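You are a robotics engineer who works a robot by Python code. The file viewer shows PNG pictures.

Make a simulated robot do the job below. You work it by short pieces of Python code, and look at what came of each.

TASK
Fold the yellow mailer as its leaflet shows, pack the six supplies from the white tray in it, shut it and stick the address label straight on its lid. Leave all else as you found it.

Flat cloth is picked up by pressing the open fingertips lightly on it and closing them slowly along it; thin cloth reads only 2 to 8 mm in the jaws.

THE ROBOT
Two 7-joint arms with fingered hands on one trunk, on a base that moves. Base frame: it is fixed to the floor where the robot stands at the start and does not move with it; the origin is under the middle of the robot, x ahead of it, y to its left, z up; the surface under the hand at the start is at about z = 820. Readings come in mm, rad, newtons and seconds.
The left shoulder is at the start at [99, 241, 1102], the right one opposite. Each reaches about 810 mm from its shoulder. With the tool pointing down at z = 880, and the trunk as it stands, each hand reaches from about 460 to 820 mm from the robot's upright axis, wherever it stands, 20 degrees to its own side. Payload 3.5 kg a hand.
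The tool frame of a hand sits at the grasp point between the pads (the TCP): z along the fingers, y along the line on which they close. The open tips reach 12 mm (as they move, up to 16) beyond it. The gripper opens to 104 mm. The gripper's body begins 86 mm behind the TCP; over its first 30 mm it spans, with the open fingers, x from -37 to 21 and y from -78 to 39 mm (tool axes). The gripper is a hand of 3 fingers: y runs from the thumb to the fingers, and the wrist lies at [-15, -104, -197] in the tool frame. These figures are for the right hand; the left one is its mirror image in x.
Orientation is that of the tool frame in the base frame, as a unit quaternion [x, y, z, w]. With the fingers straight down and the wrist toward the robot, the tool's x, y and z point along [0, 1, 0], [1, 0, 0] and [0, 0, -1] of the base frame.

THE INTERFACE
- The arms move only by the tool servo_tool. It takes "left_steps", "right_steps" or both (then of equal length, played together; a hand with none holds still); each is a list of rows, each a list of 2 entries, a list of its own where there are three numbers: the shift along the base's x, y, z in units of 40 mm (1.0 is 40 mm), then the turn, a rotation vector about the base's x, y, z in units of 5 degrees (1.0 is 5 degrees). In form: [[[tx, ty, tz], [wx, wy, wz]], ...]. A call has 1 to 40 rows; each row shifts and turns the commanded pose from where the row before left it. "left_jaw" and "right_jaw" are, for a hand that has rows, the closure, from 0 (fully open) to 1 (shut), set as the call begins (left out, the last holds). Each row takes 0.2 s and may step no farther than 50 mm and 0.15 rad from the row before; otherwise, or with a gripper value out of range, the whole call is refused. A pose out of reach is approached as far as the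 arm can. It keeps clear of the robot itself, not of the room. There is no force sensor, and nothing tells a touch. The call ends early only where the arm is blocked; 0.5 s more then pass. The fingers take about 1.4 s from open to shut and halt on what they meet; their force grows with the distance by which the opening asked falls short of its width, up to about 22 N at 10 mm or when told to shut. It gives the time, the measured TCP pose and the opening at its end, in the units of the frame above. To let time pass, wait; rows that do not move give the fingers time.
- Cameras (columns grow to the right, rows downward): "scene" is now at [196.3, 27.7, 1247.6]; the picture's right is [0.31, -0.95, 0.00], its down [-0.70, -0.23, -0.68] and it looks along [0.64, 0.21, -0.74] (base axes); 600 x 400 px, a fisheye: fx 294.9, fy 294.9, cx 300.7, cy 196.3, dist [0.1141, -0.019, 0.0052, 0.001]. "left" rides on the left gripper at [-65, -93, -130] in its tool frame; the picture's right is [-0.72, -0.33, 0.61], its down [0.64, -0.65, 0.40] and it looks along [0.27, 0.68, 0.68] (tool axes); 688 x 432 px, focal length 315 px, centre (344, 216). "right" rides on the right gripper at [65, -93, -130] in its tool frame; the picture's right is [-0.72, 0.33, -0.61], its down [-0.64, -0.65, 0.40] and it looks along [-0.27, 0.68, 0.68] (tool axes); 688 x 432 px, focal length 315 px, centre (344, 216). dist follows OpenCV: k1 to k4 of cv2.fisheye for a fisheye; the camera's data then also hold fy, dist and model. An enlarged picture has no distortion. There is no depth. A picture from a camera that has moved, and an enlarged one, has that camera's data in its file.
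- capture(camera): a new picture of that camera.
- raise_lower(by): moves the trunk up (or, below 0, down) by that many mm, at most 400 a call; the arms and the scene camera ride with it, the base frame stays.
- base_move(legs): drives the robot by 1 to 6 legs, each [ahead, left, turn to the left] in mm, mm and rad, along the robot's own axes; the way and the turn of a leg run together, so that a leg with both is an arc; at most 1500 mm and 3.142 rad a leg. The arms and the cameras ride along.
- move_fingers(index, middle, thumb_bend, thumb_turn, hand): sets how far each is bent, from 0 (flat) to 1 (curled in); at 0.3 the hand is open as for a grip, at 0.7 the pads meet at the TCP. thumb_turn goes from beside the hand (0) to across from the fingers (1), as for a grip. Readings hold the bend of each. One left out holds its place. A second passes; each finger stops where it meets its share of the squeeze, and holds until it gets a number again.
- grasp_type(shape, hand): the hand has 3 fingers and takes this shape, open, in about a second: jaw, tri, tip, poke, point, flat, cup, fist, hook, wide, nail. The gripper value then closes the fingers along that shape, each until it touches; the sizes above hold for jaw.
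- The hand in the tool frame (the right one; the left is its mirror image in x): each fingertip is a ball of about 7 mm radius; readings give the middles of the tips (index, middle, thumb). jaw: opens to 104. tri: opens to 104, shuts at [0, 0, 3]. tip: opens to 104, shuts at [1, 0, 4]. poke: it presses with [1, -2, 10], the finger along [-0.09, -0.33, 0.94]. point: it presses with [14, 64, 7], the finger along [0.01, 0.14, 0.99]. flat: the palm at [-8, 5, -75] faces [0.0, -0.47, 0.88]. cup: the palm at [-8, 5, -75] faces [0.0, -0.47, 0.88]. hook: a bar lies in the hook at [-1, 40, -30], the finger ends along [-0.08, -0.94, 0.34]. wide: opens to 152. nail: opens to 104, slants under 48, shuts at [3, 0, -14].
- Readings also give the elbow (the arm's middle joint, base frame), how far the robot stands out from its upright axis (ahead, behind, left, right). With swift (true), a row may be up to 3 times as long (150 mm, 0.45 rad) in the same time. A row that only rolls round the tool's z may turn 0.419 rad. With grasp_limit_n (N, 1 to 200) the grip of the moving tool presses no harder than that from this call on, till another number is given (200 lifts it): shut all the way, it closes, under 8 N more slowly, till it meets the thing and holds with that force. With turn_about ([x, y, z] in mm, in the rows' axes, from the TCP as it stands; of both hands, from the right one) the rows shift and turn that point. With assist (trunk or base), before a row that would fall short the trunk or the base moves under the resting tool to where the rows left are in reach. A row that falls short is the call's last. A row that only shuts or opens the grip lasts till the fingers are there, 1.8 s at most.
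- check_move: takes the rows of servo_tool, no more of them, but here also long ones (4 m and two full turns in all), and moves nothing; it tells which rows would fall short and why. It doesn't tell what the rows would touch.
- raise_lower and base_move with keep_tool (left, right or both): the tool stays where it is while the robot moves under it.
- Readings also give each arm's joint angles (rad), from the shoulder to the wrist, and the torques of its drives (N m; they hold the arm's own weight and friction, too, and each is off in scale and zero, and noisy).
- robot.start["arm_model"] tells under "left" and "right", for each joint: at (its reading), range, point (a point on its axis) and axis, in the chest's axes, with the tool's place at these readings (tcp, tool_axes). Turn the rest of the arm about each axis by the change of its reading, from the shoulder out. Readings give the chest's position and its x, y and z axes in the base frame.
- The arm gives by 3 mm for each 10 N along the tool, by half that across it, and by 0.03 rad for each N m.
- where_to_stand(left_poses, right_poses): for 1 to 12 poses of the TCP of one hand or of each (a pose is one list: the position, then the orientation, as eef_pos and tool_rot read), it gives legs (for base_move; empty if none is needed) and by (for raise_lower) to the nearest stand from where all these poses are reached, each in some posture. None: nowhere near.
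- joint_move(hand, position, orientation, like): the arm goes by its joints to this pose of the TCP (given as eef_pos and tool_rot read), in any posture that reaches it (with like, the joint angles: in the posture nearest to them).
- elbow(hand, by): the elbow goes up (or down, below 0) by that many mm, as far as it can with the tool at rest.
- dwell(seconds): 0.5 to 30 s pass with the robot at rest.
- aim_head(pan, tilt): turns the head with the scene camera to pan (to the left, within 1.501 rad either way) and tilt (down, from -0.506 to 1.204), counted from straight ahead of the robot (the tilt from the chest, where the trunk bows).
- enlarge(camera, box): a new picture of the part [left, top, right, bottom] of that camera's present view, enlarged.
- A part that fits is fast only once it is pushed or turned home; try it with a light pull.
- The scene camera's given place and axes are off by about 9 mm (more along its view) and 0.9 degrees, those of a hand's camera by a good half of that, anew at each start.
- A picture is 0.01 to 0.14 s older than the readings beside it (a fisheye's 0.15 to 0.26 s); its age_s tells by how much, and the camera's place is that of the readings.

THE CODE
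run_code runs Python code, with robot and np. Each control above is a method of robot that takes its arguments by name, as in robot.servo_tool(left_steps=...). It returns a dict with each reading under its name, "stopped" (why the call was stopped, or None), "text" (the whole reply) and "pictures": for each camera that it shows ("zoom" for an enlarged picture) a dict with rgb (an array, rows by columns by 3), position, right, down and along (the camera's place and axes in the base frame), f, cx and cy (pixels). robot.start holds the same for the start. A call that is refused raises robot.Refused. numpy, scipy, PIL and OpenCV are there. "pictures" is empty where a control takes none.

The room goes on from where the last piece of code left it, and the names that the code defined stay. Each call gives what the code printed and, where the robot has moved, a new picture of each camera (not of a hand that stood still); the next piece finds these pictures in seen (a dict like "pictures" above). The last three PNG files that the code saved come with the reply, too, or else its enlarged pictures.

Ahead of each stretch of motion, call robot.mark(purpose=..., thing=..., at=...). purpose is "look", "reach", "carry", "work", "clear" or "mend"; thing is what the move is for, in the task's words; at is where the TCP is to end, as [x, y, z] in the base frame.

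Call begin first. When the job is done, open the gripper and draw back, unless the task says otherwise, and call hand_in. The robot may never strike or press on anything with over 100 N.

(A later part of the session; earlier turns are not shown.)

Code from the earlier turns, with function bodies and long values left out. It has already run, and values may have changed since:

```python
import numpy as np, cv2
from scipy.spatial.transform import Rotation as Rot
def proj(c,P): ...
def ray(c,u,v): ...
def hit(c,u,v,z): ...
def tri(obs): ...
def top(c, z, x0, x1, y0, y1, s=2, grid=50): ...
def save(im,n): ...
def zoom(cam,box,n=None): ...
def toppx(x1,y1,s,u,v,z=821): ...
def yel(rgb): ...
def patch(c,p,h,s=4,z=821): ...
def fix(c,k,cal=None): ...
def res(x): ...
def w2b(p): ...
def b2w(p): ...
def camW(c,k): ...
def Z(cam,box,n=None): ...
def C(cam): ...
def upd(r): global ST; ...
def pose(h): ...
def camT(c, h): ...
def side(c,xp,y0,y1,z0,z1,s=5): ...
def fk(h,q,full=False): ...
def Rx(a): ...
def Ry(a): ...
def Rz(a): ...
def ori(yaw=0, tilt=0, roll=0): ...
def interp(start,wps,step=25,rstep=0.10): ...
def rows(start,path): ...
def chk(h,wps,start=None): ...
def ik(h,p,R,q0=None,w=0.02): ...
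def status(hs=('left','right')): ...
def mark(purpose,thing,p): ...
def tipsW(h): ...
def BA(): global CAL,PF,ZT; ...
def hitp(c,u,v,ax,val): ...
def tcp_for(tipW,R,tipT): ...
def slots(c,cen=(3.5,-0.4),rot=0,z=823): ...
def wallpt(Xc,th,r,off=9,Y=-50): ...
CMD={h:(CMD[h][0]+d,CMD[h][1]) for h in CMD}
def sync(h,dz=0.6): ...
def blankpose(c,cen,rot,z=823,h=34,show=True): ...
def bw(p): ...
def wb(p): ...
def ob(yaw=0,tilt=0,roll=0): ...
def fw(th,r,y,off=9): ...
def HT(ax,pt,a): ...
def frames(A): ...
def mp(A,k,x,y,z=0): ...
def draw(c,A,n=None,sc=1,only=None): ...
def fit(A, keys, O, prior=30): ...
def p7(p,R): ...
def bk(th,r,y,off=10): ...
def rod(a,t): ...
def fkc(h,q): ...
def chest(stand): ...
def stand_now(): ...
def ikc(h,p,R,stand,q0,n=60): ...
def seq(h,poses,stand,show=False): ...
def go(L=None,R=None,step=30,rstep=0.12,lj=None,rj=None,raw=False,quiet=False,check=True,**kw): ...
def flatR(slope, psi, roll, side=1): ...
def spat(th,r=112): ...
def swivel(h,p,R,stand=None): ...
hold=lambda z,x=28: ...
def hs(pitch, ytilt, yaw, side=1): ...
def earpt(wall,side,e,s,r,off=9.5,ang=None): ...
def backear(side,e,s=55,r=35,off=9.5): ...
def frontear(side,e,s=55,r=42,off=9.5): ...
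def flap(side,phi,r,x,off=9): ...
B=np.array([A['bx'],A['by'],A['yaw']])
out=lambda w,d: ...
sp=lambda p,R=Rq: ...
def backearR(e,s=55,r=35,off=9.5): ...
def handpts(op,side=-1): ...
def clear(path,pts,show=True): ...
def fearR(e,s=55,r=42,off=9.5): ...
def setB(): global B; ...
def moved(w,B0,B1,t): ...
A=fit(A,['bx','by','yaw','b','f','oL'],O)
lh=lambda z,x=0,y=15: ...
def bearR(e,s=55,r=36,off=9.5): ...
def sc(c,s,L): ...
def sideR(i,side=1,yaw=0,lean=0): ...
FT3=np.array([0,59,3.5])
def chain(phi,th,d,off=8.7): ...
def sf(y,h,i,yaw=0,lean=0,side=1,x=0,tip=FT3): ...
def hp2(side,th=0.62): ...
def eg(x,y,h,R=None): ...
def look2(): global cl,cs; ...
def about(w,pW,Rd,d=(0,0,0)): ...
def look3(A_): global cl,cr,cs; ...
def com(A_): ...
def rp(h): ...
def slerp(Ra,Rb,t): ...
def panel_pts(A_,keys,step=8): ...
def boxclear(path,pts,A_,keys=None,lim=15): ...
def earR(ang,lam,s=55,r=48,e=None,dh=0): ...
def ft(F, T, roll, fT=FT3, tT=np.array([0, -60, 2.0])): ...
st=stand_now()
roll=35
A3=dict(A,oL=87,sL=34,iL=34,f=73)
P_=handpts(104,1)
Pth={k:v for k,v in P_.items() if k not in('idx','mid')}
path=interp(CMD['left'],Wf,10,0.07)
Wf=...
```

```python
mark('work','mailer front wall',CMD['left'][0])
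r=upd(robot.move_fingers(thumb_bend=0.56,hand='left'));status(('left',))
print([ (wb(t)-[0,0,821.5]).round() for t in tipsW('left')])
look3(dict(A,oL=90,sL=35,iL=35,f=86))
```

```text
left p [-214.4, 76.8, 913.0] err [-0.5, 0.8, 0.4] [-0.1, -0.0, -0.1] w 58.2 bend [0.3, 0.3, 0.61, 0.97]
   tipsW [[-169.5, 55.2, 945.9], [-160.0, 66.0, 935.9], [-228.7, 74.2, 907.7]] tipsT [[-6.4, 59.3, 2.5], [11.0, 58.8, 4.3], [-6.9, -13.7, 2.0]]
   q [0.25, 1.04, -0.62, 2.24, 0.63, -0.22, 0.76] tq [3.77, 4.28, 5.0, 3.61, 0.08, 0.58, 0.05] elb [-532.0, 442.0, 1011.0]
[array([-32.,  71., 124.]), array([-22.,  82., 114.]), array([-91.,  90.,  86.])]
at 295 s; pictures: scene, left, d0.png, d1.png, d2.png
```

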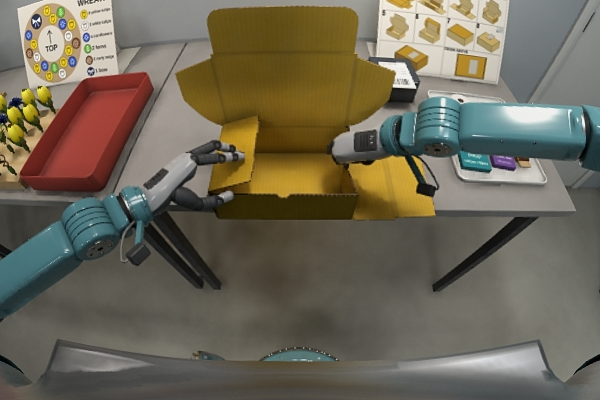

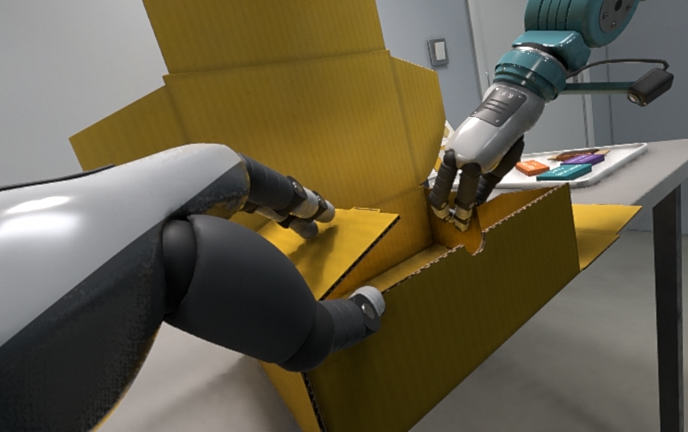

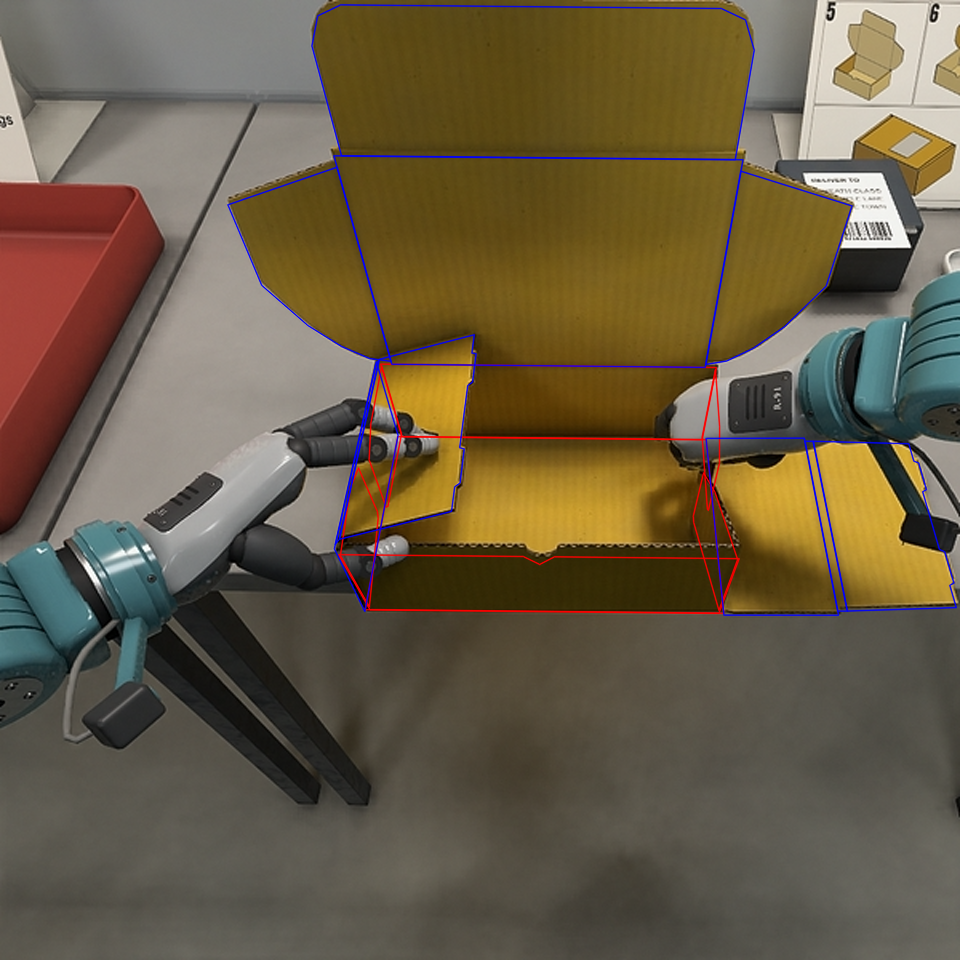

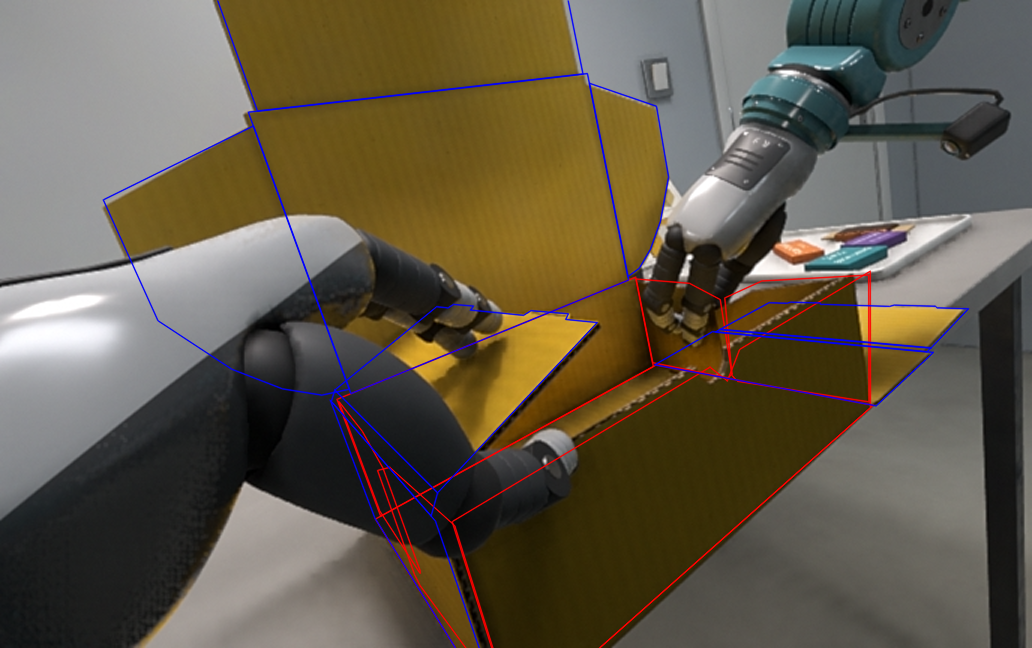

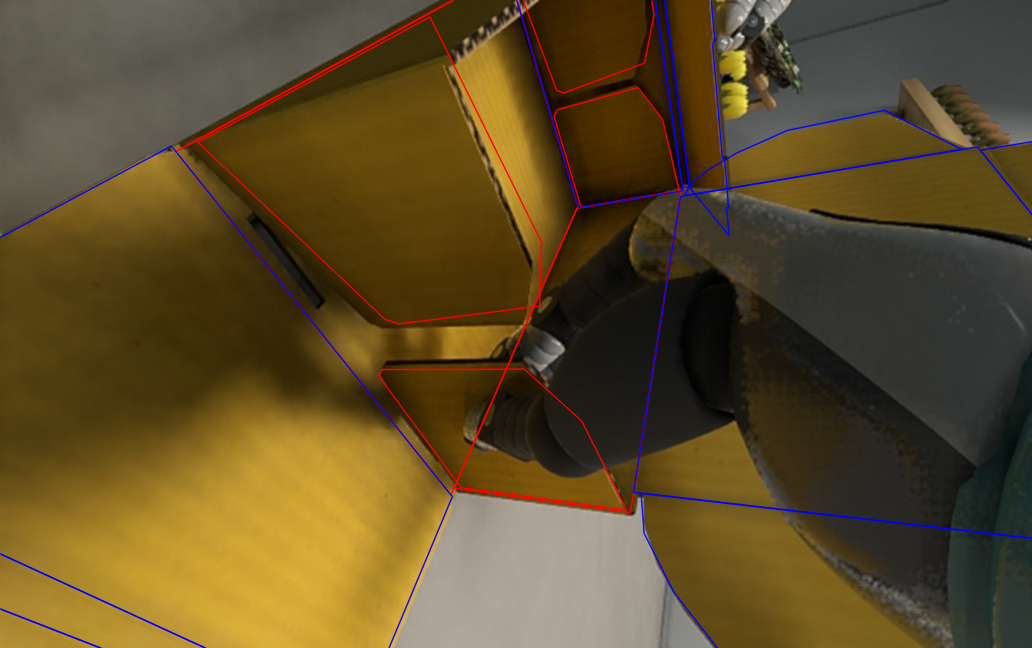

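```python
r=robot.check_move(left_steps=[[[0,0,0],[0,0,0]]]);t=r['text'].split('frame):')[1].split('\n')[0];print([(wb(b2w(np.array(x)))-[0,0,821.5]).round() for x in eval(t)])
p,R=CMD['left'];MT=np.array([11,59,4.]);m0=wb(p+R@MT)-[0,0,821.5];print(m0)
def mv(m,dR=np.eye(3)): R_=dR@R;return (tcp_for(bw(np.array(m)+[0,0,821.5]),R_,MT),R_)
Wd=[mv((-23,74,98)),mv((-23,70,86)),mv((-23,69,74))]
Pq=handpts(104,1);Pq['th']=(np.array([0,-25,2.5]),8.5);Pq['ip']=(np.array([0,-33,-15.]),9);Pq['tm']=(np.array([0,-42,-42.]),15)
for w,th in zip(Wd,(88,99,110)):
    print((wb(w[0]+w[1]@[0,-25,2.5])-[0,0,821.5]).round());boxclear([w],{k:v for k,v in Pq.items() if k not in('idx','mid','th')},dict(A,oL=90,sL=th/2,iL=th/2,f=88),lim=20)
```

```text
[array([-31.,  70., 122.]), array([-21.,  81., 114.]), array([-92.,  90.,  86.])]
[-21.88  81.17 114.31]
[-97.  90.  60.]
1 {'f': (11, 'ip', 0), 'feL': (18, 'tm', 0), 'iL': (19, 'pipm', 0)}
[-97.  86.  48.]
1 {'f': (12, 'ip', 0), 'feL': (19, 'tm', 0), 'iL': (13, 'pipm', 0)}
[-97.  85.  36.]
1 {'f': (12, 'ip', 0), 'oL': (17, 'mcpm', 0), 'sL': (14, 'mcpm', 0), 'iL': (7, 'pipm', 0)}
at 295 s; pictures: scene
```

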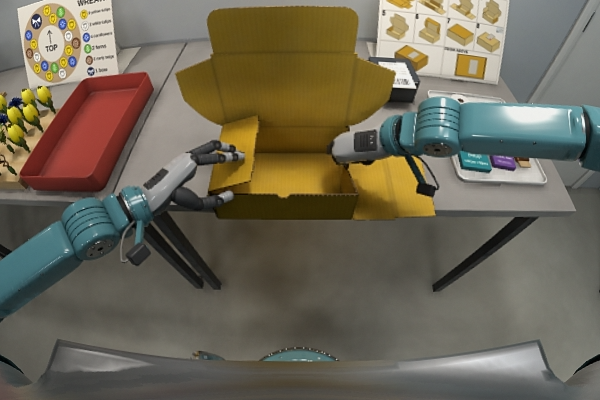

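```python
Wd=[mv((-24,75,100)),mv((-25,71,88))]
mark('work','mailer left inner wall',Wd[-1][0])
go(L=Wd,step=5)
print([ (wb(t)-[0,0,821.5]).round() for t in tipsW('left')])
look3(dict(A,oL=90,sL=48,iL=48,f=88))
```

```text
left p [-216.4, 65.4, 886.0] err [0.6, -0.4, -0.3] [-0.2, -0.1, -0.0] w 70.8 bend [0.3, 0.29, 0.49, 0.98]
   tipsW [[-171.5, 43.9, 919.0], [-161.0, 54.8, 909.7], [-240.1, 68.0, 871.9]] tipsT [[-6.4, 59.3, 2.5], [11.3, 60.0, 4.0], [-4.2, -27.3, 2.3]]
   q [0.22, 0.97, -0.65, 2.18, 0.58, -0.2, 0.72] tq [2.72, 3.61, 4.64, 4.5, 0.05, 0.33, 0.09] elb [-536.0, 431.0, 988.0]
[array([-34.,  60.,  98.]), array([-23.,  71.,  88.]), array([-103.,   84.,   50.])]
at 297 s; pictures: scene, left, d0.png, d1.png, d2.png
```

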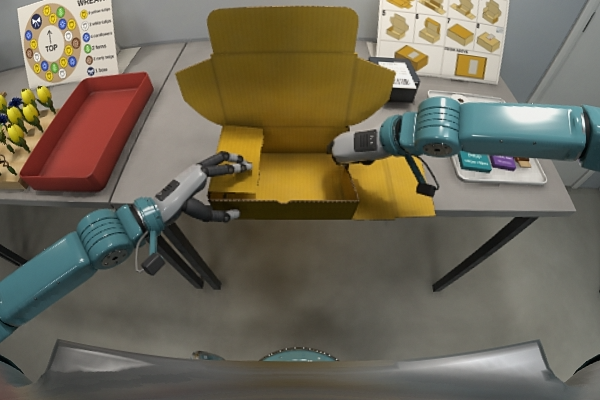

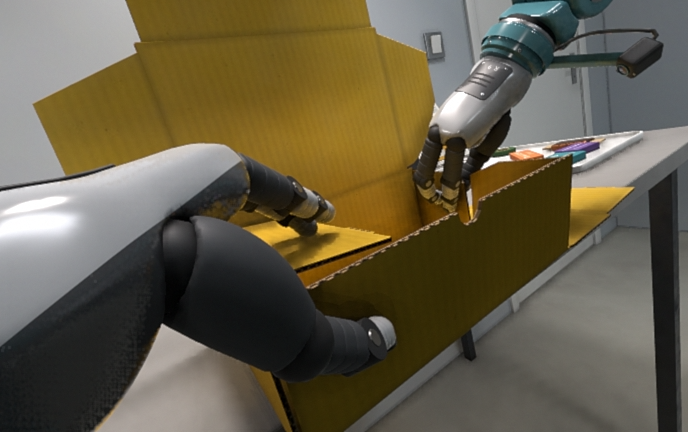

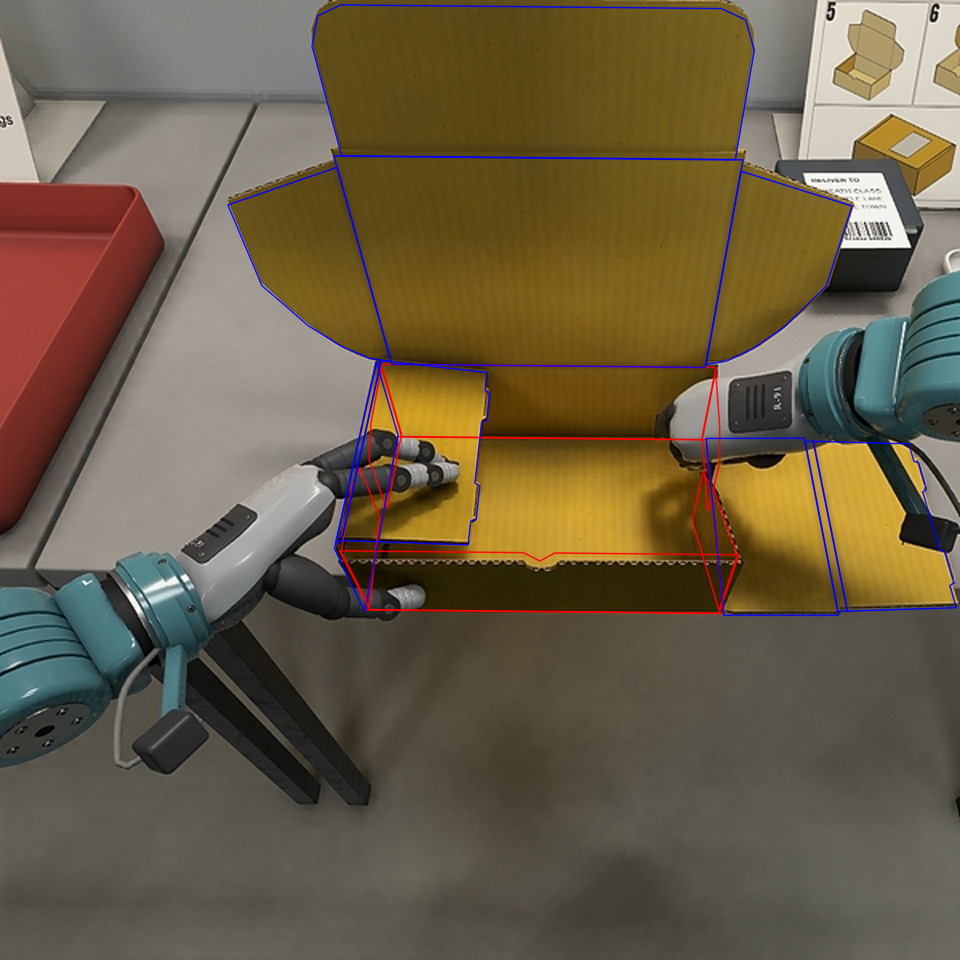

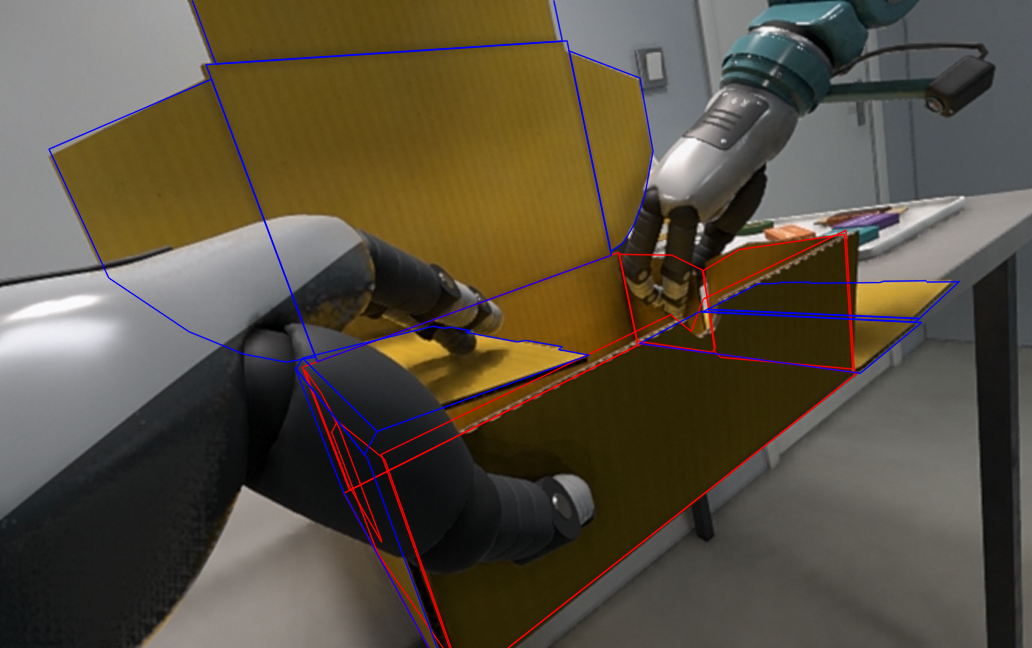

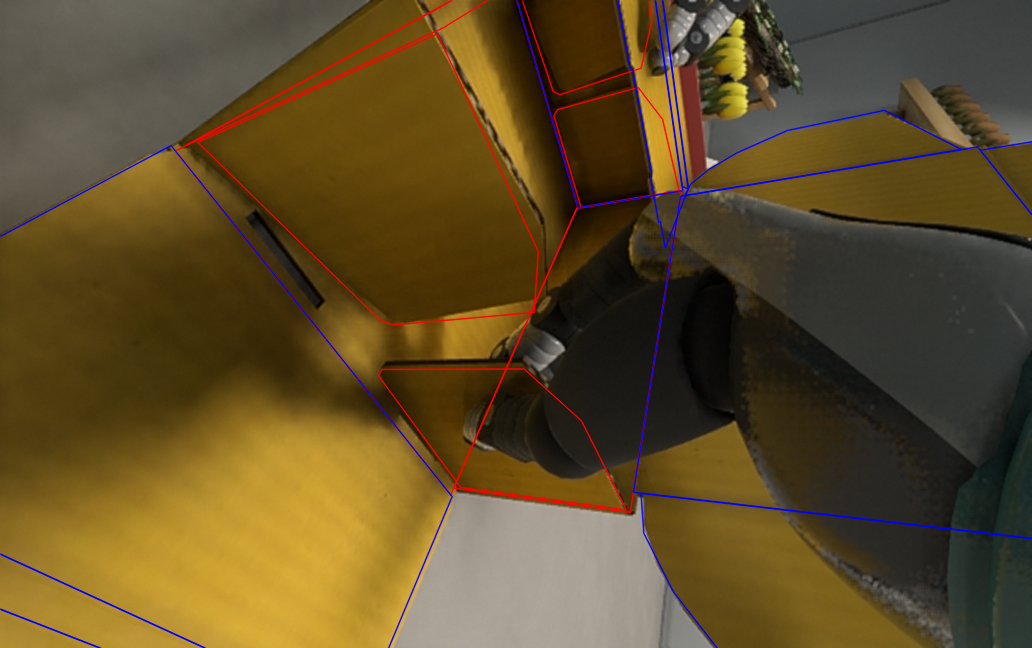

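```python
Wd=[mv((-22,70,79)),mv((-20,70,69))]
go(L=Wd,step=5)
print([ (wb(t)-[0,0,821.5]).round() for t in tipsW('left')])
look3(dict(A,oL=90,sL=58,iL=58,f=87))
```

```text
left p [-211.6, 65.5, 865.2] err [0.3, 0.7, -2.1] [0.0, 0.0, -0.1] w 70.8 bend [0.3, 0.3, 0.5, 0.98]
   tipsW [[-166.7, 43.8, 898.0], [-156.3, 53.8, 889.8], [-235.4, 68.2, 851.2]] tipsT [[-6.4, 59.3, 2.5], [10.0, 60.7, 3.9], [-4.2, -27.3, 2.3]]
   q [0.25, 0.95, -0.71, 2.11, 0.58, -0.15, 0.69] tq [3.56, 4.26, 5.33, 4.05, 0.04, 0.36, 0.09] elb [-535.0, 424.0, 989.0]
[array([-29.,  60.,  77.]), array([-19.,  69.,  68.]), array([-98.,  84.,  30.])]
at 298 s; pictures: scene, left, d0.png, d1.png, d2.png
```

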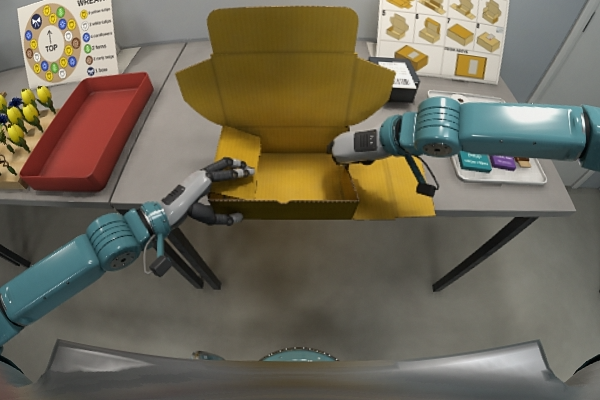

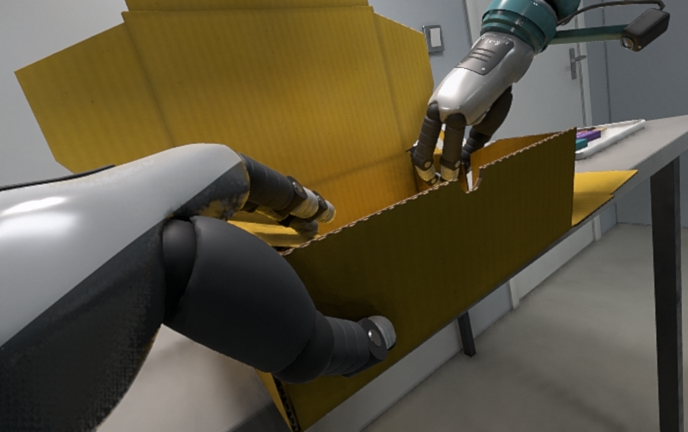

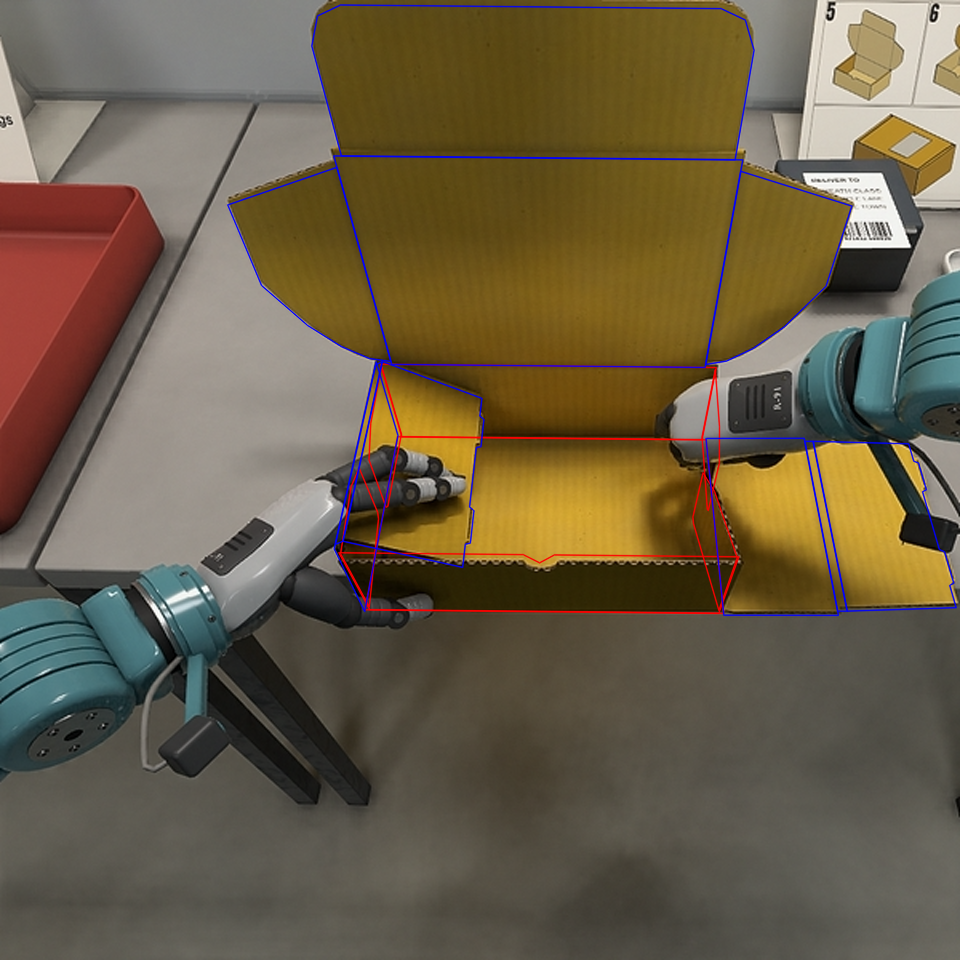

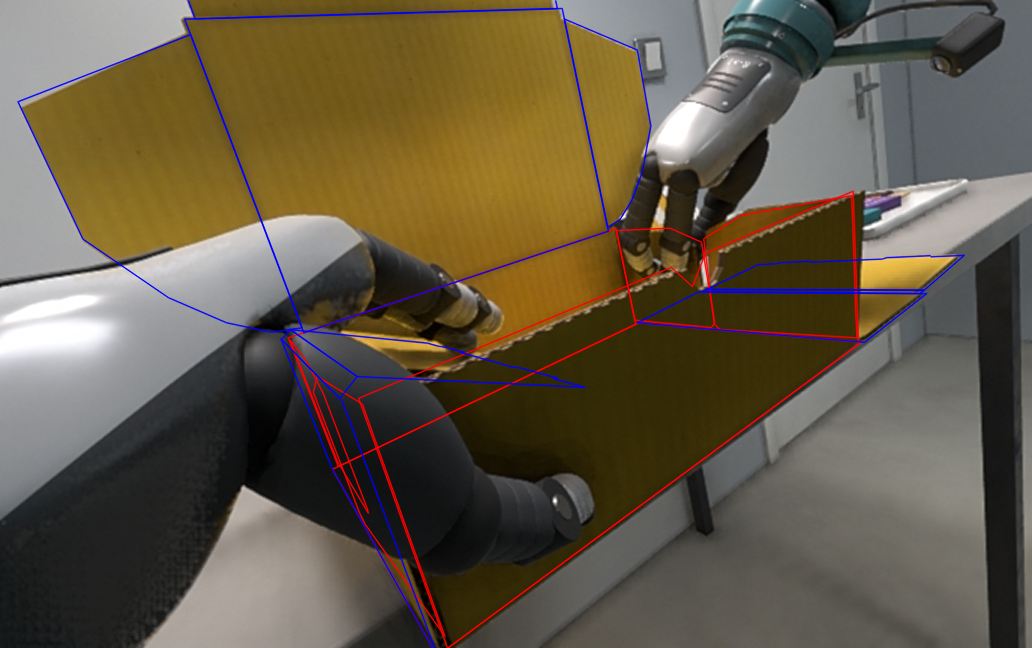

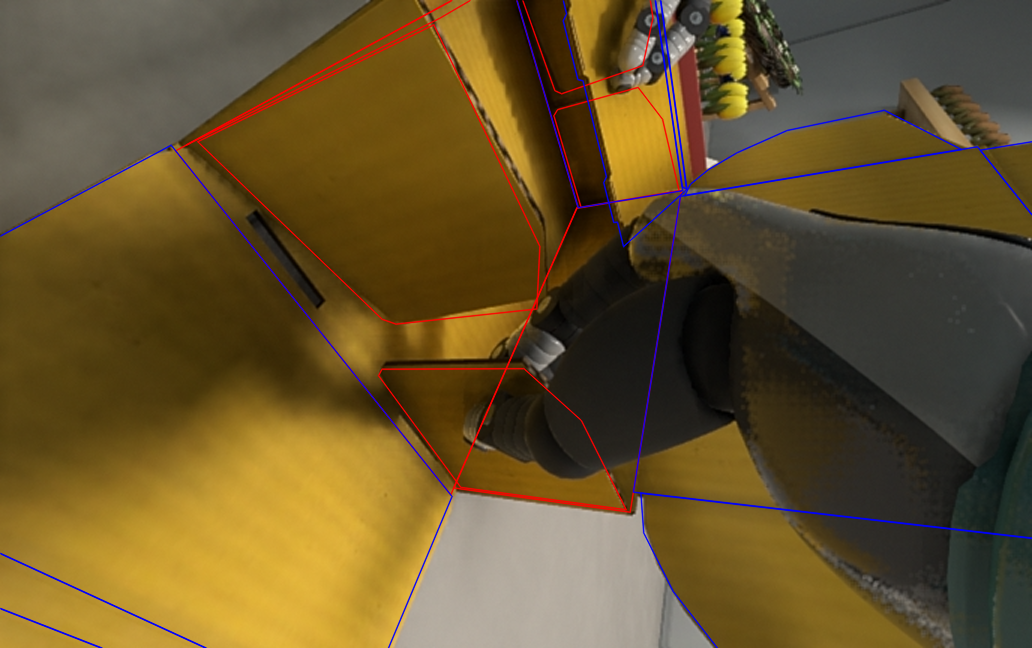

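```python
def fm(m,T,roll): R_=ft(m,T,roll)[1];return (tcp_for(bw(np.array(m,float)+[0,0,821.5]),R_,MT),R_)
Wr=[fm((-20,70,69),(-128,105,22),31),fm((-19,70,68),(-112,140,42),22),fm((-17,70,67),(-72,174,50),10),fm((-14,70,66),(-14,188,52),0)]
A3=dict(A,oL=90,sL=58,iL=58,f=83)
for w in Wr: print((wb(w[0])-[0,0,821.5]).round(1),(wb(w[0]+w[1]@[0,-60,2])-[0,0,821.5]).round(1),(wb(w[0]+w[1]@[-6,59,3])-[0,0,821.5]).round(1))
path=interp(CMD['left'],Wr,10,0.07);boxclear(path[1:],Pth,A3,lim=25);clear(path,P_);print(chk('left',Wr)['text'][:40])
```

```text
[-77.4  80.9  54.8] [-129.9   96.8   30.3] [-27.8  57.8  77.9]
[-71.6  98.7  62.8] [-118.5  133.1   47.9] [-29.5  58.7  75.1]
[-53.7 117.6  64.4] [-81.6 169.7  53.8] [-31.9  62.8  70.9]
[-25.  129.1  63. ] [-25.  188.4  54. ] [-31.   70.1  67. ]
23 {'f': (10, 'ip', 8), 'feL': (11, 'ip', 8), 'oL': (12, 'ip', 9), 'sL': (17, 'mcpm', 0), 'iL': (9, 'pipm', 0)}
{}
every row is in reach
left fingertips at
at 298 s; pictures: scene
```

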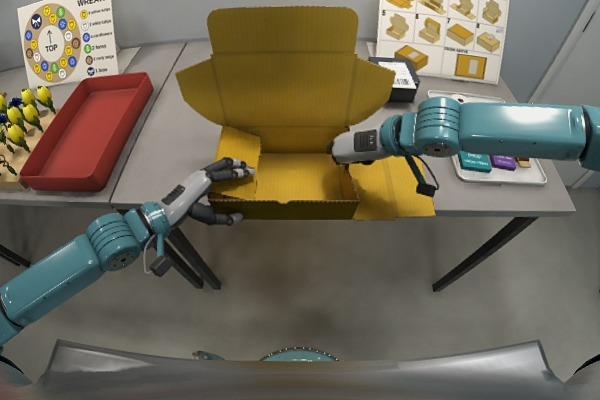

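```python
P0=interp(CMD['left'],Wr[:1],50,np.linalg.norm(Rot.from_matrix(Wr[0][1]@CMD['left'][1].T).as_rotvec())/3+1e-4)
path=P0+interp(Wr[0],Wr[1:],16,0.13)
mark('work','mailer left inner wall',Wr[-1][0])
go(L=path,raw=True,lj=0.0)
print([ (wb(t)-[0,0,821.5]).round() for t in tipsW('left')])
look3(dict(A,oL=90,sL=59,iL=59,f=83))
```

```text
left p [-162.1, 112.5, 884.2] err [0.7, -0.8, -0.3] [0.0, -0.1, -0.3] w 104.1 bend [0.3, 0.3, 0.3, 0.97]
   tipsW [[-168.4, 53.3, 888.6], [-150.6, 53.5, 887.1], [-162.6, 172.2, 874.4]] tipsT [[-6.4, 59.3, 2.5], [11.4, 59.0, 4.1], [-0.5, -60.4, 2.7]]
   q [1.09, 0.8, -1.01, 1.64, 1.76, -1.2, -0.98] tq [7.68, 1.96, 6.74, 2.17, 0.13, 0.13, 0.11] elb [-383.0, 396.0, 1053.0]
[array([-31.,  69.,  67.]), array([-13.,  69.,  66.]), array([-24., 188.,  53.])]
at 302 s; pictures: scene, left, d0.png, d1.png, d2.png
```

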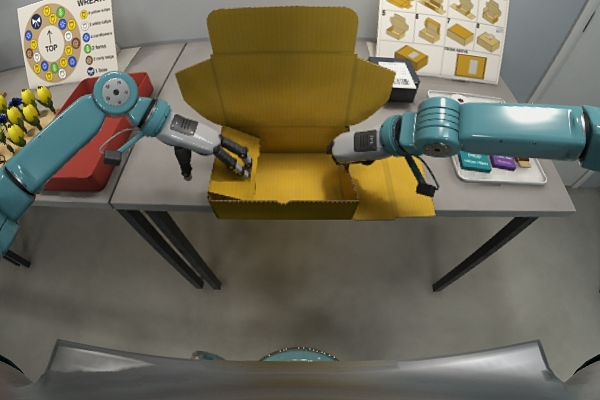

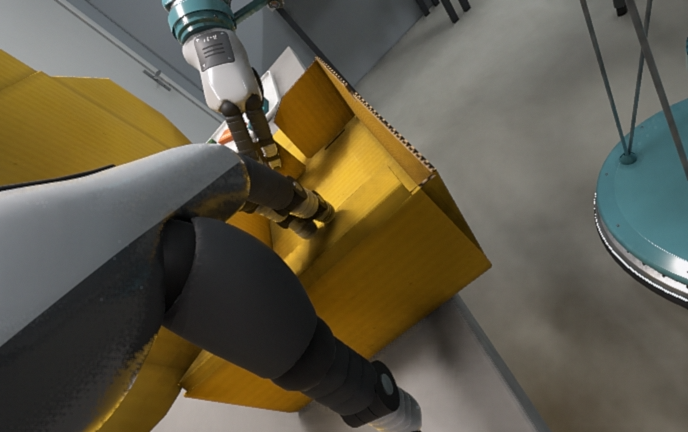

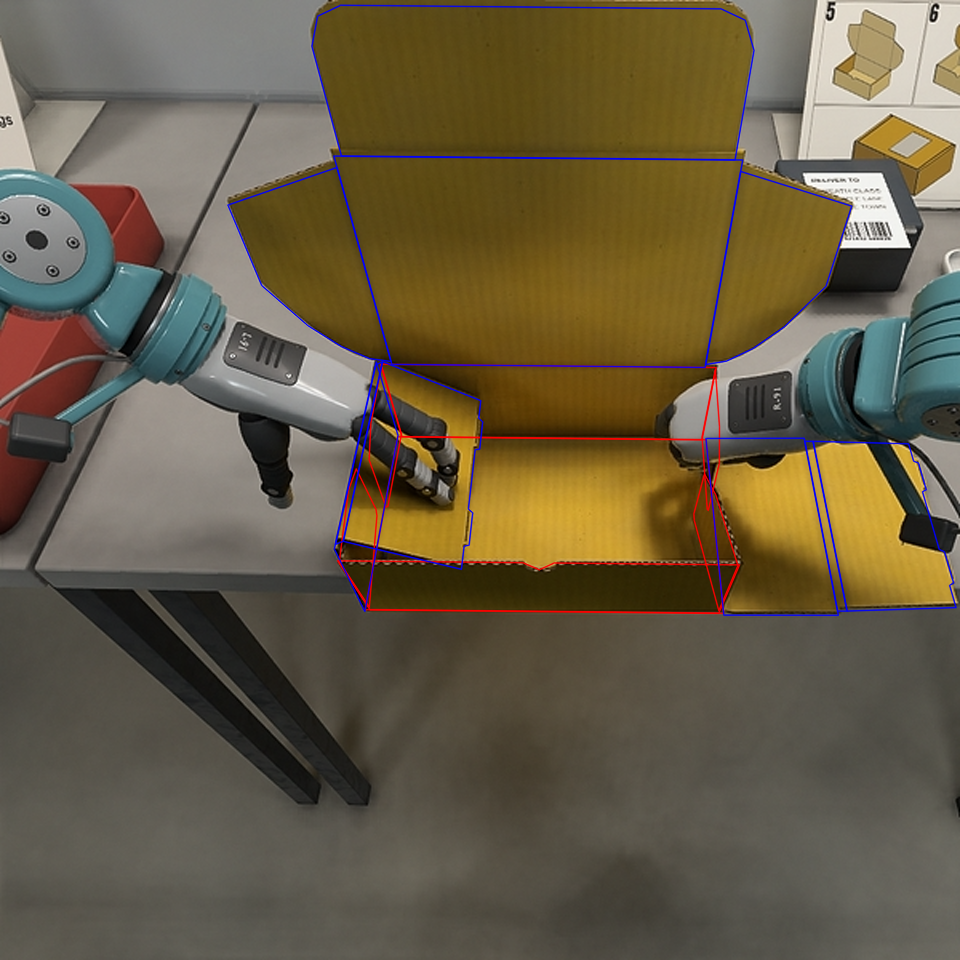

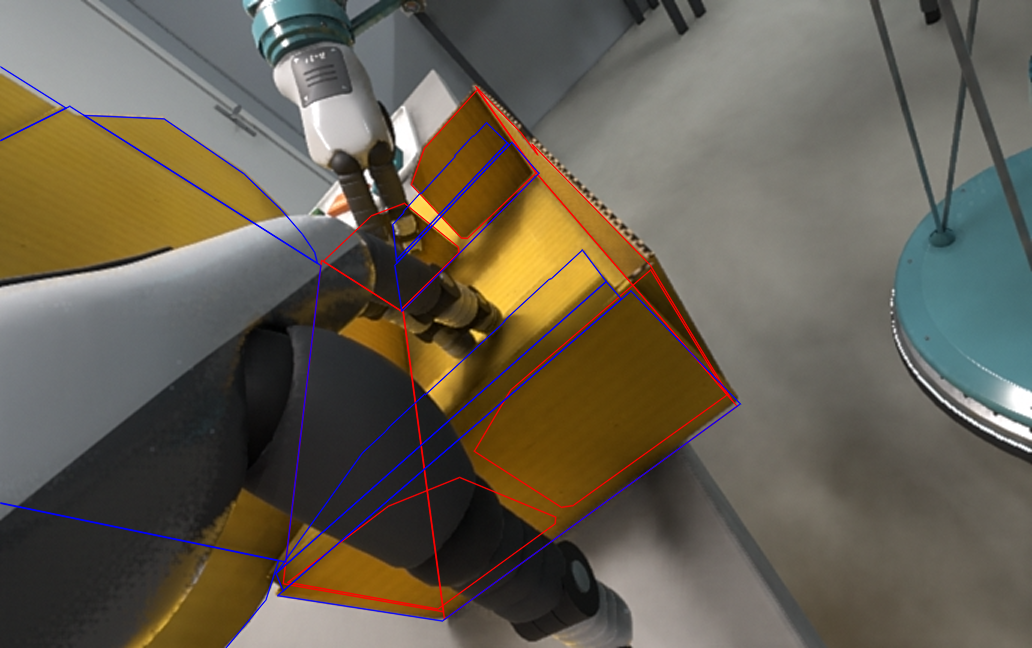

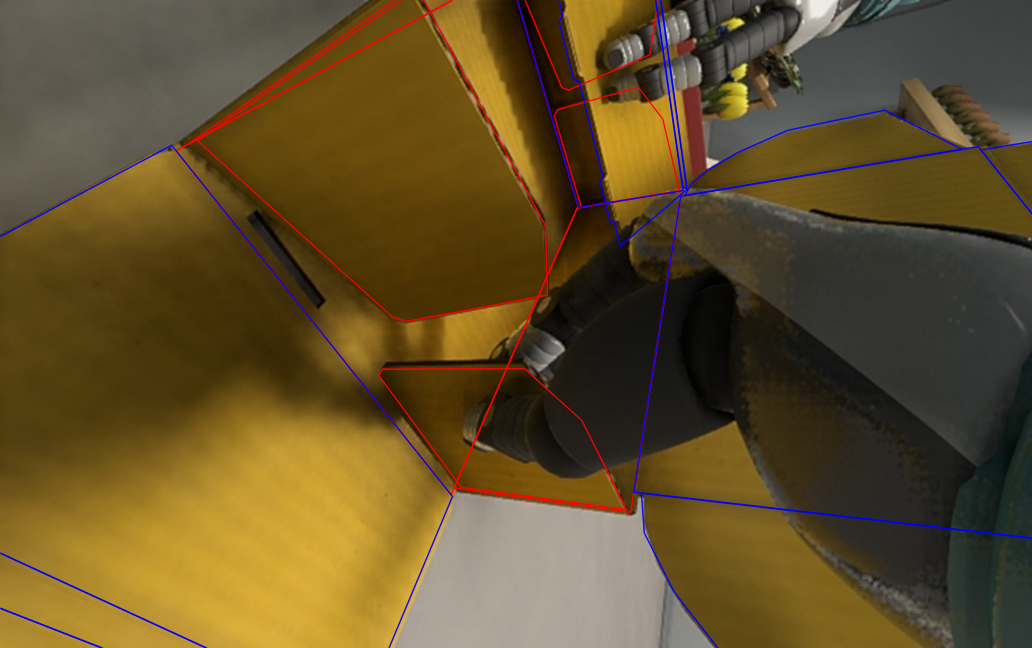

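```python
Rpin=sideR(3,1);w=(bw([-24,128.5,821.5+38]),Rpin)
mark('work','mailer left inner wall',w[0])
path=interp(CMD['left'],[w],7);path=path+[path[-1]]*4
go(L=path,raw=True,lj=1.0)
print([ (wb(t)-[0,0,821.5]).round() for t in tipsW('left')])
z=Z('right',[330,0,530,170],'z2.png');z=Z('scene',[180,110,290,230],'z1.png')
```

```text
left p [-159.9, 112.2, 859.0] err [1.9, -0.6, -0.5] [-0.1, 0.2, 0.1] w 65.1 bend [0.3, 0.3, 0.49, 1.0]
   tipsW [[-165.9, 52.8, 859.7], [-148.1, 53.1, 858.0], [-160.2, 132.5, 854.9]] tipsT [[-6.4, 59.3, 2.5], [11.4, 59.0, 4.1], [-0.1, -20.5, 3.0]]
   q [1.09, 0.77, -1.05, 1.61, 1.69, -1.19, -0.96] tq [7.55, 1.98, 6.91, 2.57, 0.28, 0.16, 0.07] elb [-376.0, 387.0, 1045.0]
[array([-28.,  69.,  38.]), array([-11.,  69.,  37.]), array([-22., 148.,  33.])]
at 304 s; pictures: scene, left, z2.png, z1.png
```

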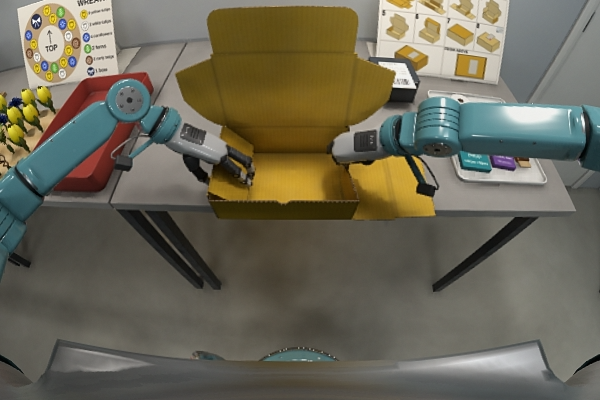

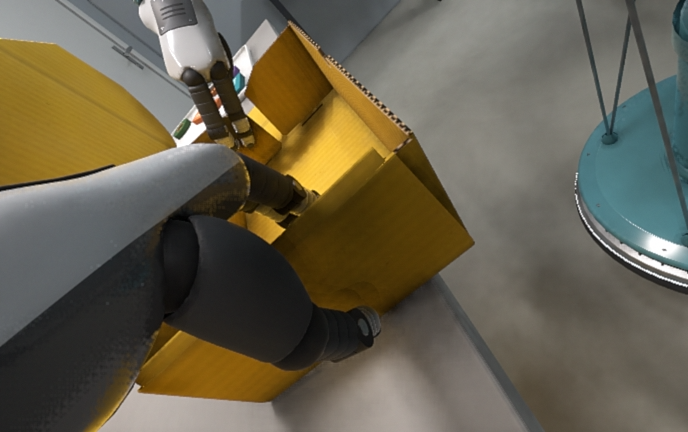

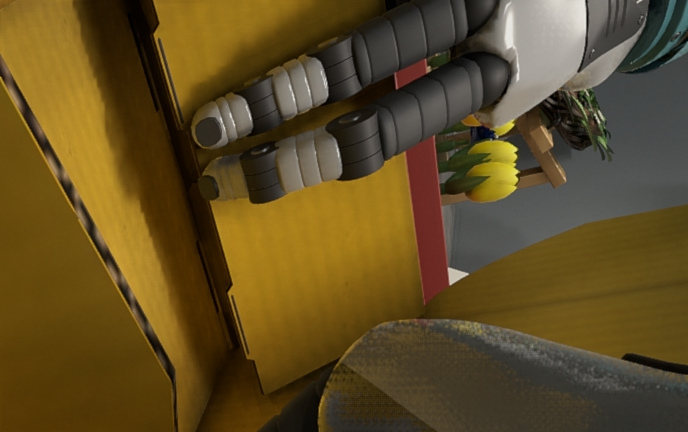

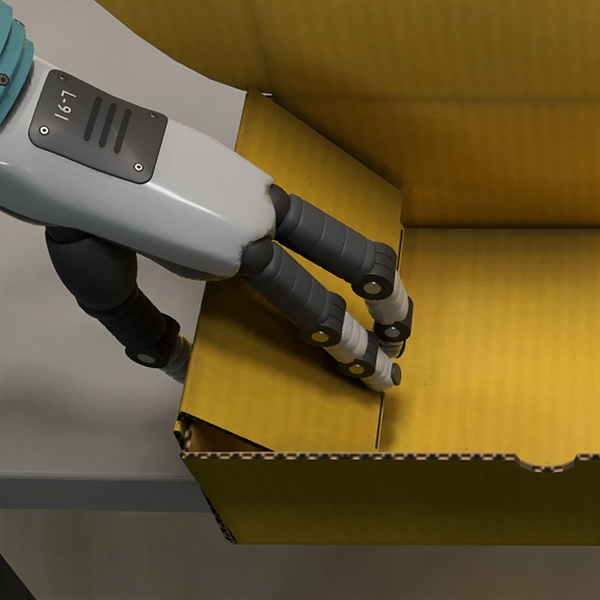

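```python
r=upd(robot.dwell(seconds=1.0));status(('left',))
print([ (wb(t)-[0,0,821.5]).round() for t in tipsW('left')])
z=Z('right',[330,0,530,170],'z2.png');z=Z('scene',[180,110,290,230],'z1.png')
```

```text
left p [-159.8, 112.0, 858.8] err [2.0, -0.8, -0.7] [0.1, 0.2, 0.1] w 64.6 bend [0.34, 0.32, 0.63, 1.0]
   tipsW [[-165.7, 60.2, 856.6], [-148.3, 56.2, 857.1], [-160.2, 128.3, 856.4]] tipsT [[-6.2, 51.5, 4.9], [11.1, 55.7, 4.5], [-0.2, -16.4, 1.6]]
   q [1.09, 0.77, -1.05, 1.61, 1.69, -1.19, -0.96] tq [7.9, 2.36, 7.5, 2.31, 0.21, 0.14, 0.06] elb [-376.0, 387.0, 1045.0]
[array([-28.,  76.,  35.]), array([-11.,  72.,  36.]), array([-22., 144.,  35.])]
at 308 s; pictures: scene, z2.png, z1.png
```

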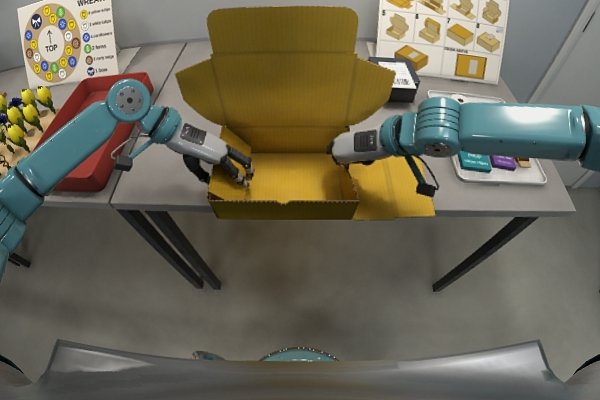

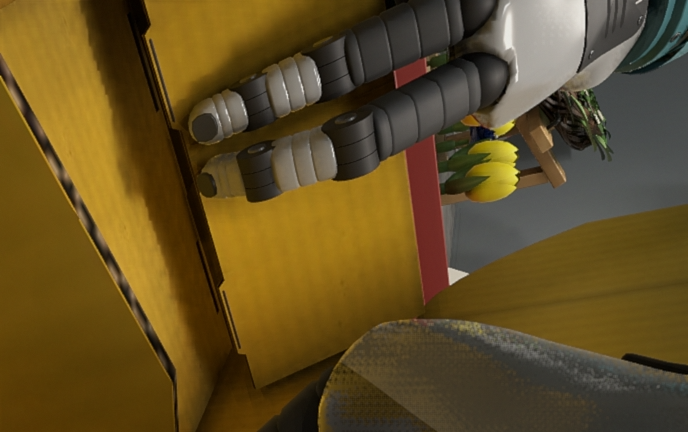

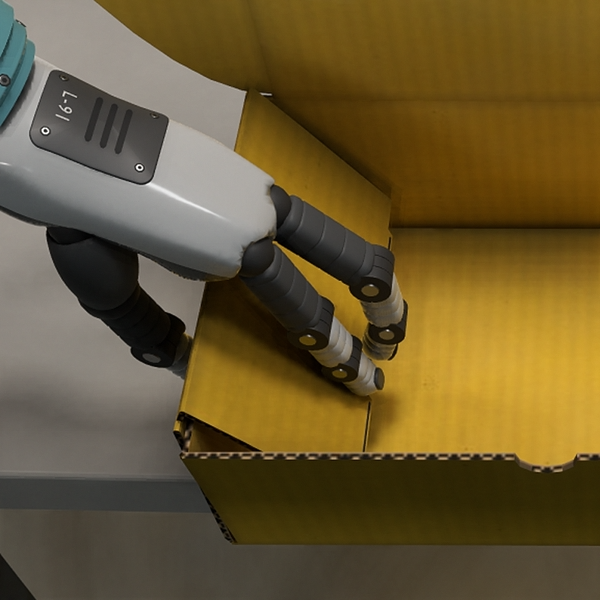

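```python
r=upd(robot.dwell(seconds=2.0));status(('left',))
print([ (wb(t)-[0,0,821.5]).round() for t in tipsW('left')])
z=Z('right',[330,0,530,170],'z2.png');z=Z('scene',[180,110,290,230],'z1.png')
```

```text
left p [-159.9, 112.1, 858.8] err [1.9, -0.7, -0.7] [0.1, 0.2, 0.1] w 64.6 bend [0.34, 0.32, 0.63, 1.0]
   tipsW [[-165.7, 60.3, 856.6], [-148.4, 56.3, 857.1], [-160.2, 128.4, 856.4]] tipsT [[-6.2, 51.5, 4.9], [11.1, 55.7, 4.5], [-0.2, -16.4, 1.6]]
   q [1.09, 0.77, -1.05, 1.61, 1.69, -1.19, -0.96] tq [7.87, 2.27, 7.44, 2.37, 0.26, 0.15, 0.05] elb [-376.0, 387.0, 1045.0]
[array([-28.,  76.,  35.]), array([-11.,  72.,  36.]), array([-22., 144.,  35.])]
at 312 s; pictures: scene, z2.png, z1.png
```

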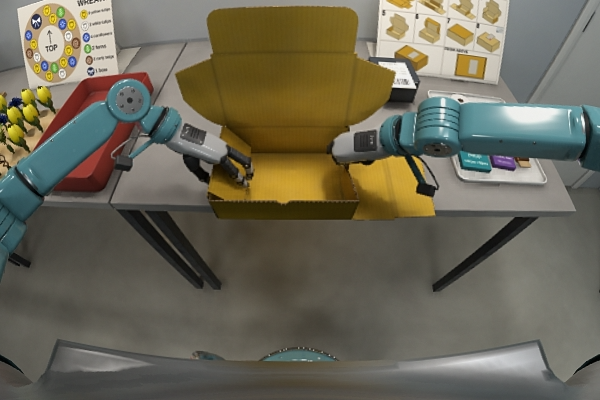

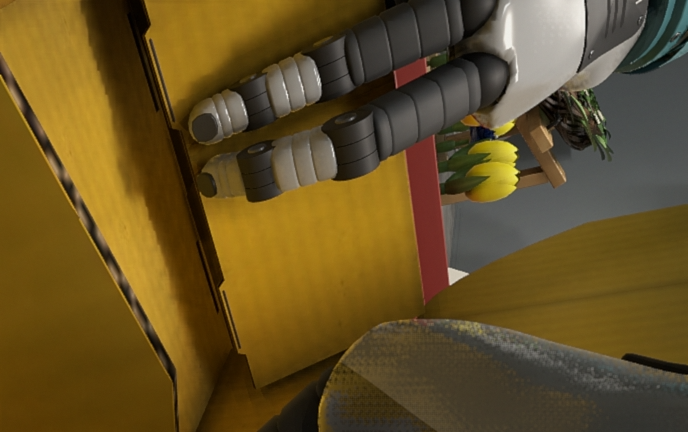

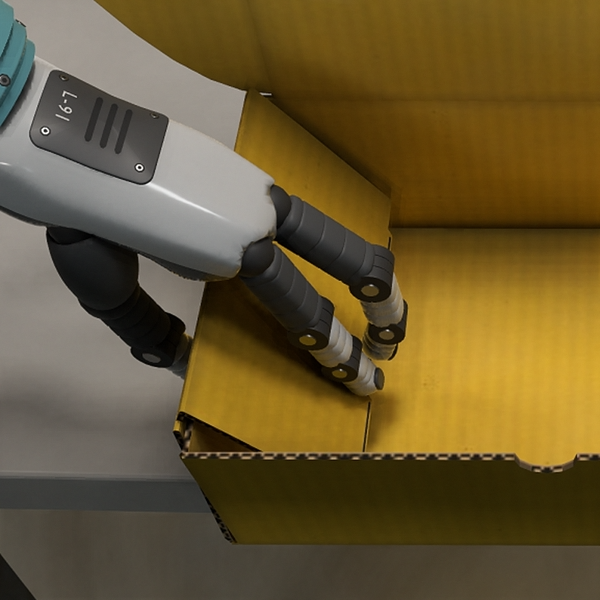

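```python
r=upd(robot.move_fingers(index=0.7,middle=0.7,hand='left'));status(('left',))
print([ (wb(t)-[0,0,821.5]).round() for t in tipsW('left')])
z=Z('right',[330,0,530,170],'z2.png');z=Z('scene',[180,110,290,230],'z1.png')
```

```text
left p [-161.1, 112.9, 858.0] err [0.7, 0.1, -1.5] [-0.1, 0.3, -0.1] w 57.0 bend [0.32, 0.42, 0.63, 1.0]
   tipsW [[-167.4, 57.0, 857.4], [-145.3, 72.1, 850.7], [-161.4, 129.2, 855.5]] tipsT [[-6.5, 55.7, 3.6], [15.7, 40.4, 9.4], [-0.2, -16.4, 1.6]]
   q [1.09, 0.77, -1.05, 1.61, 1.69, -1.2, -0.96] tq [7.67, 2.49, 7.56, 1.6, -0.03, 0.25, 0.04] elb [-375.0, 385.0, 1045.0]
[array([-30.,  73.,  36.]), array([-8., 88., 29.]), array([-24., 145.,  34.])]
at 316 s; pictures: scene, left, z2.png, z1.png
```

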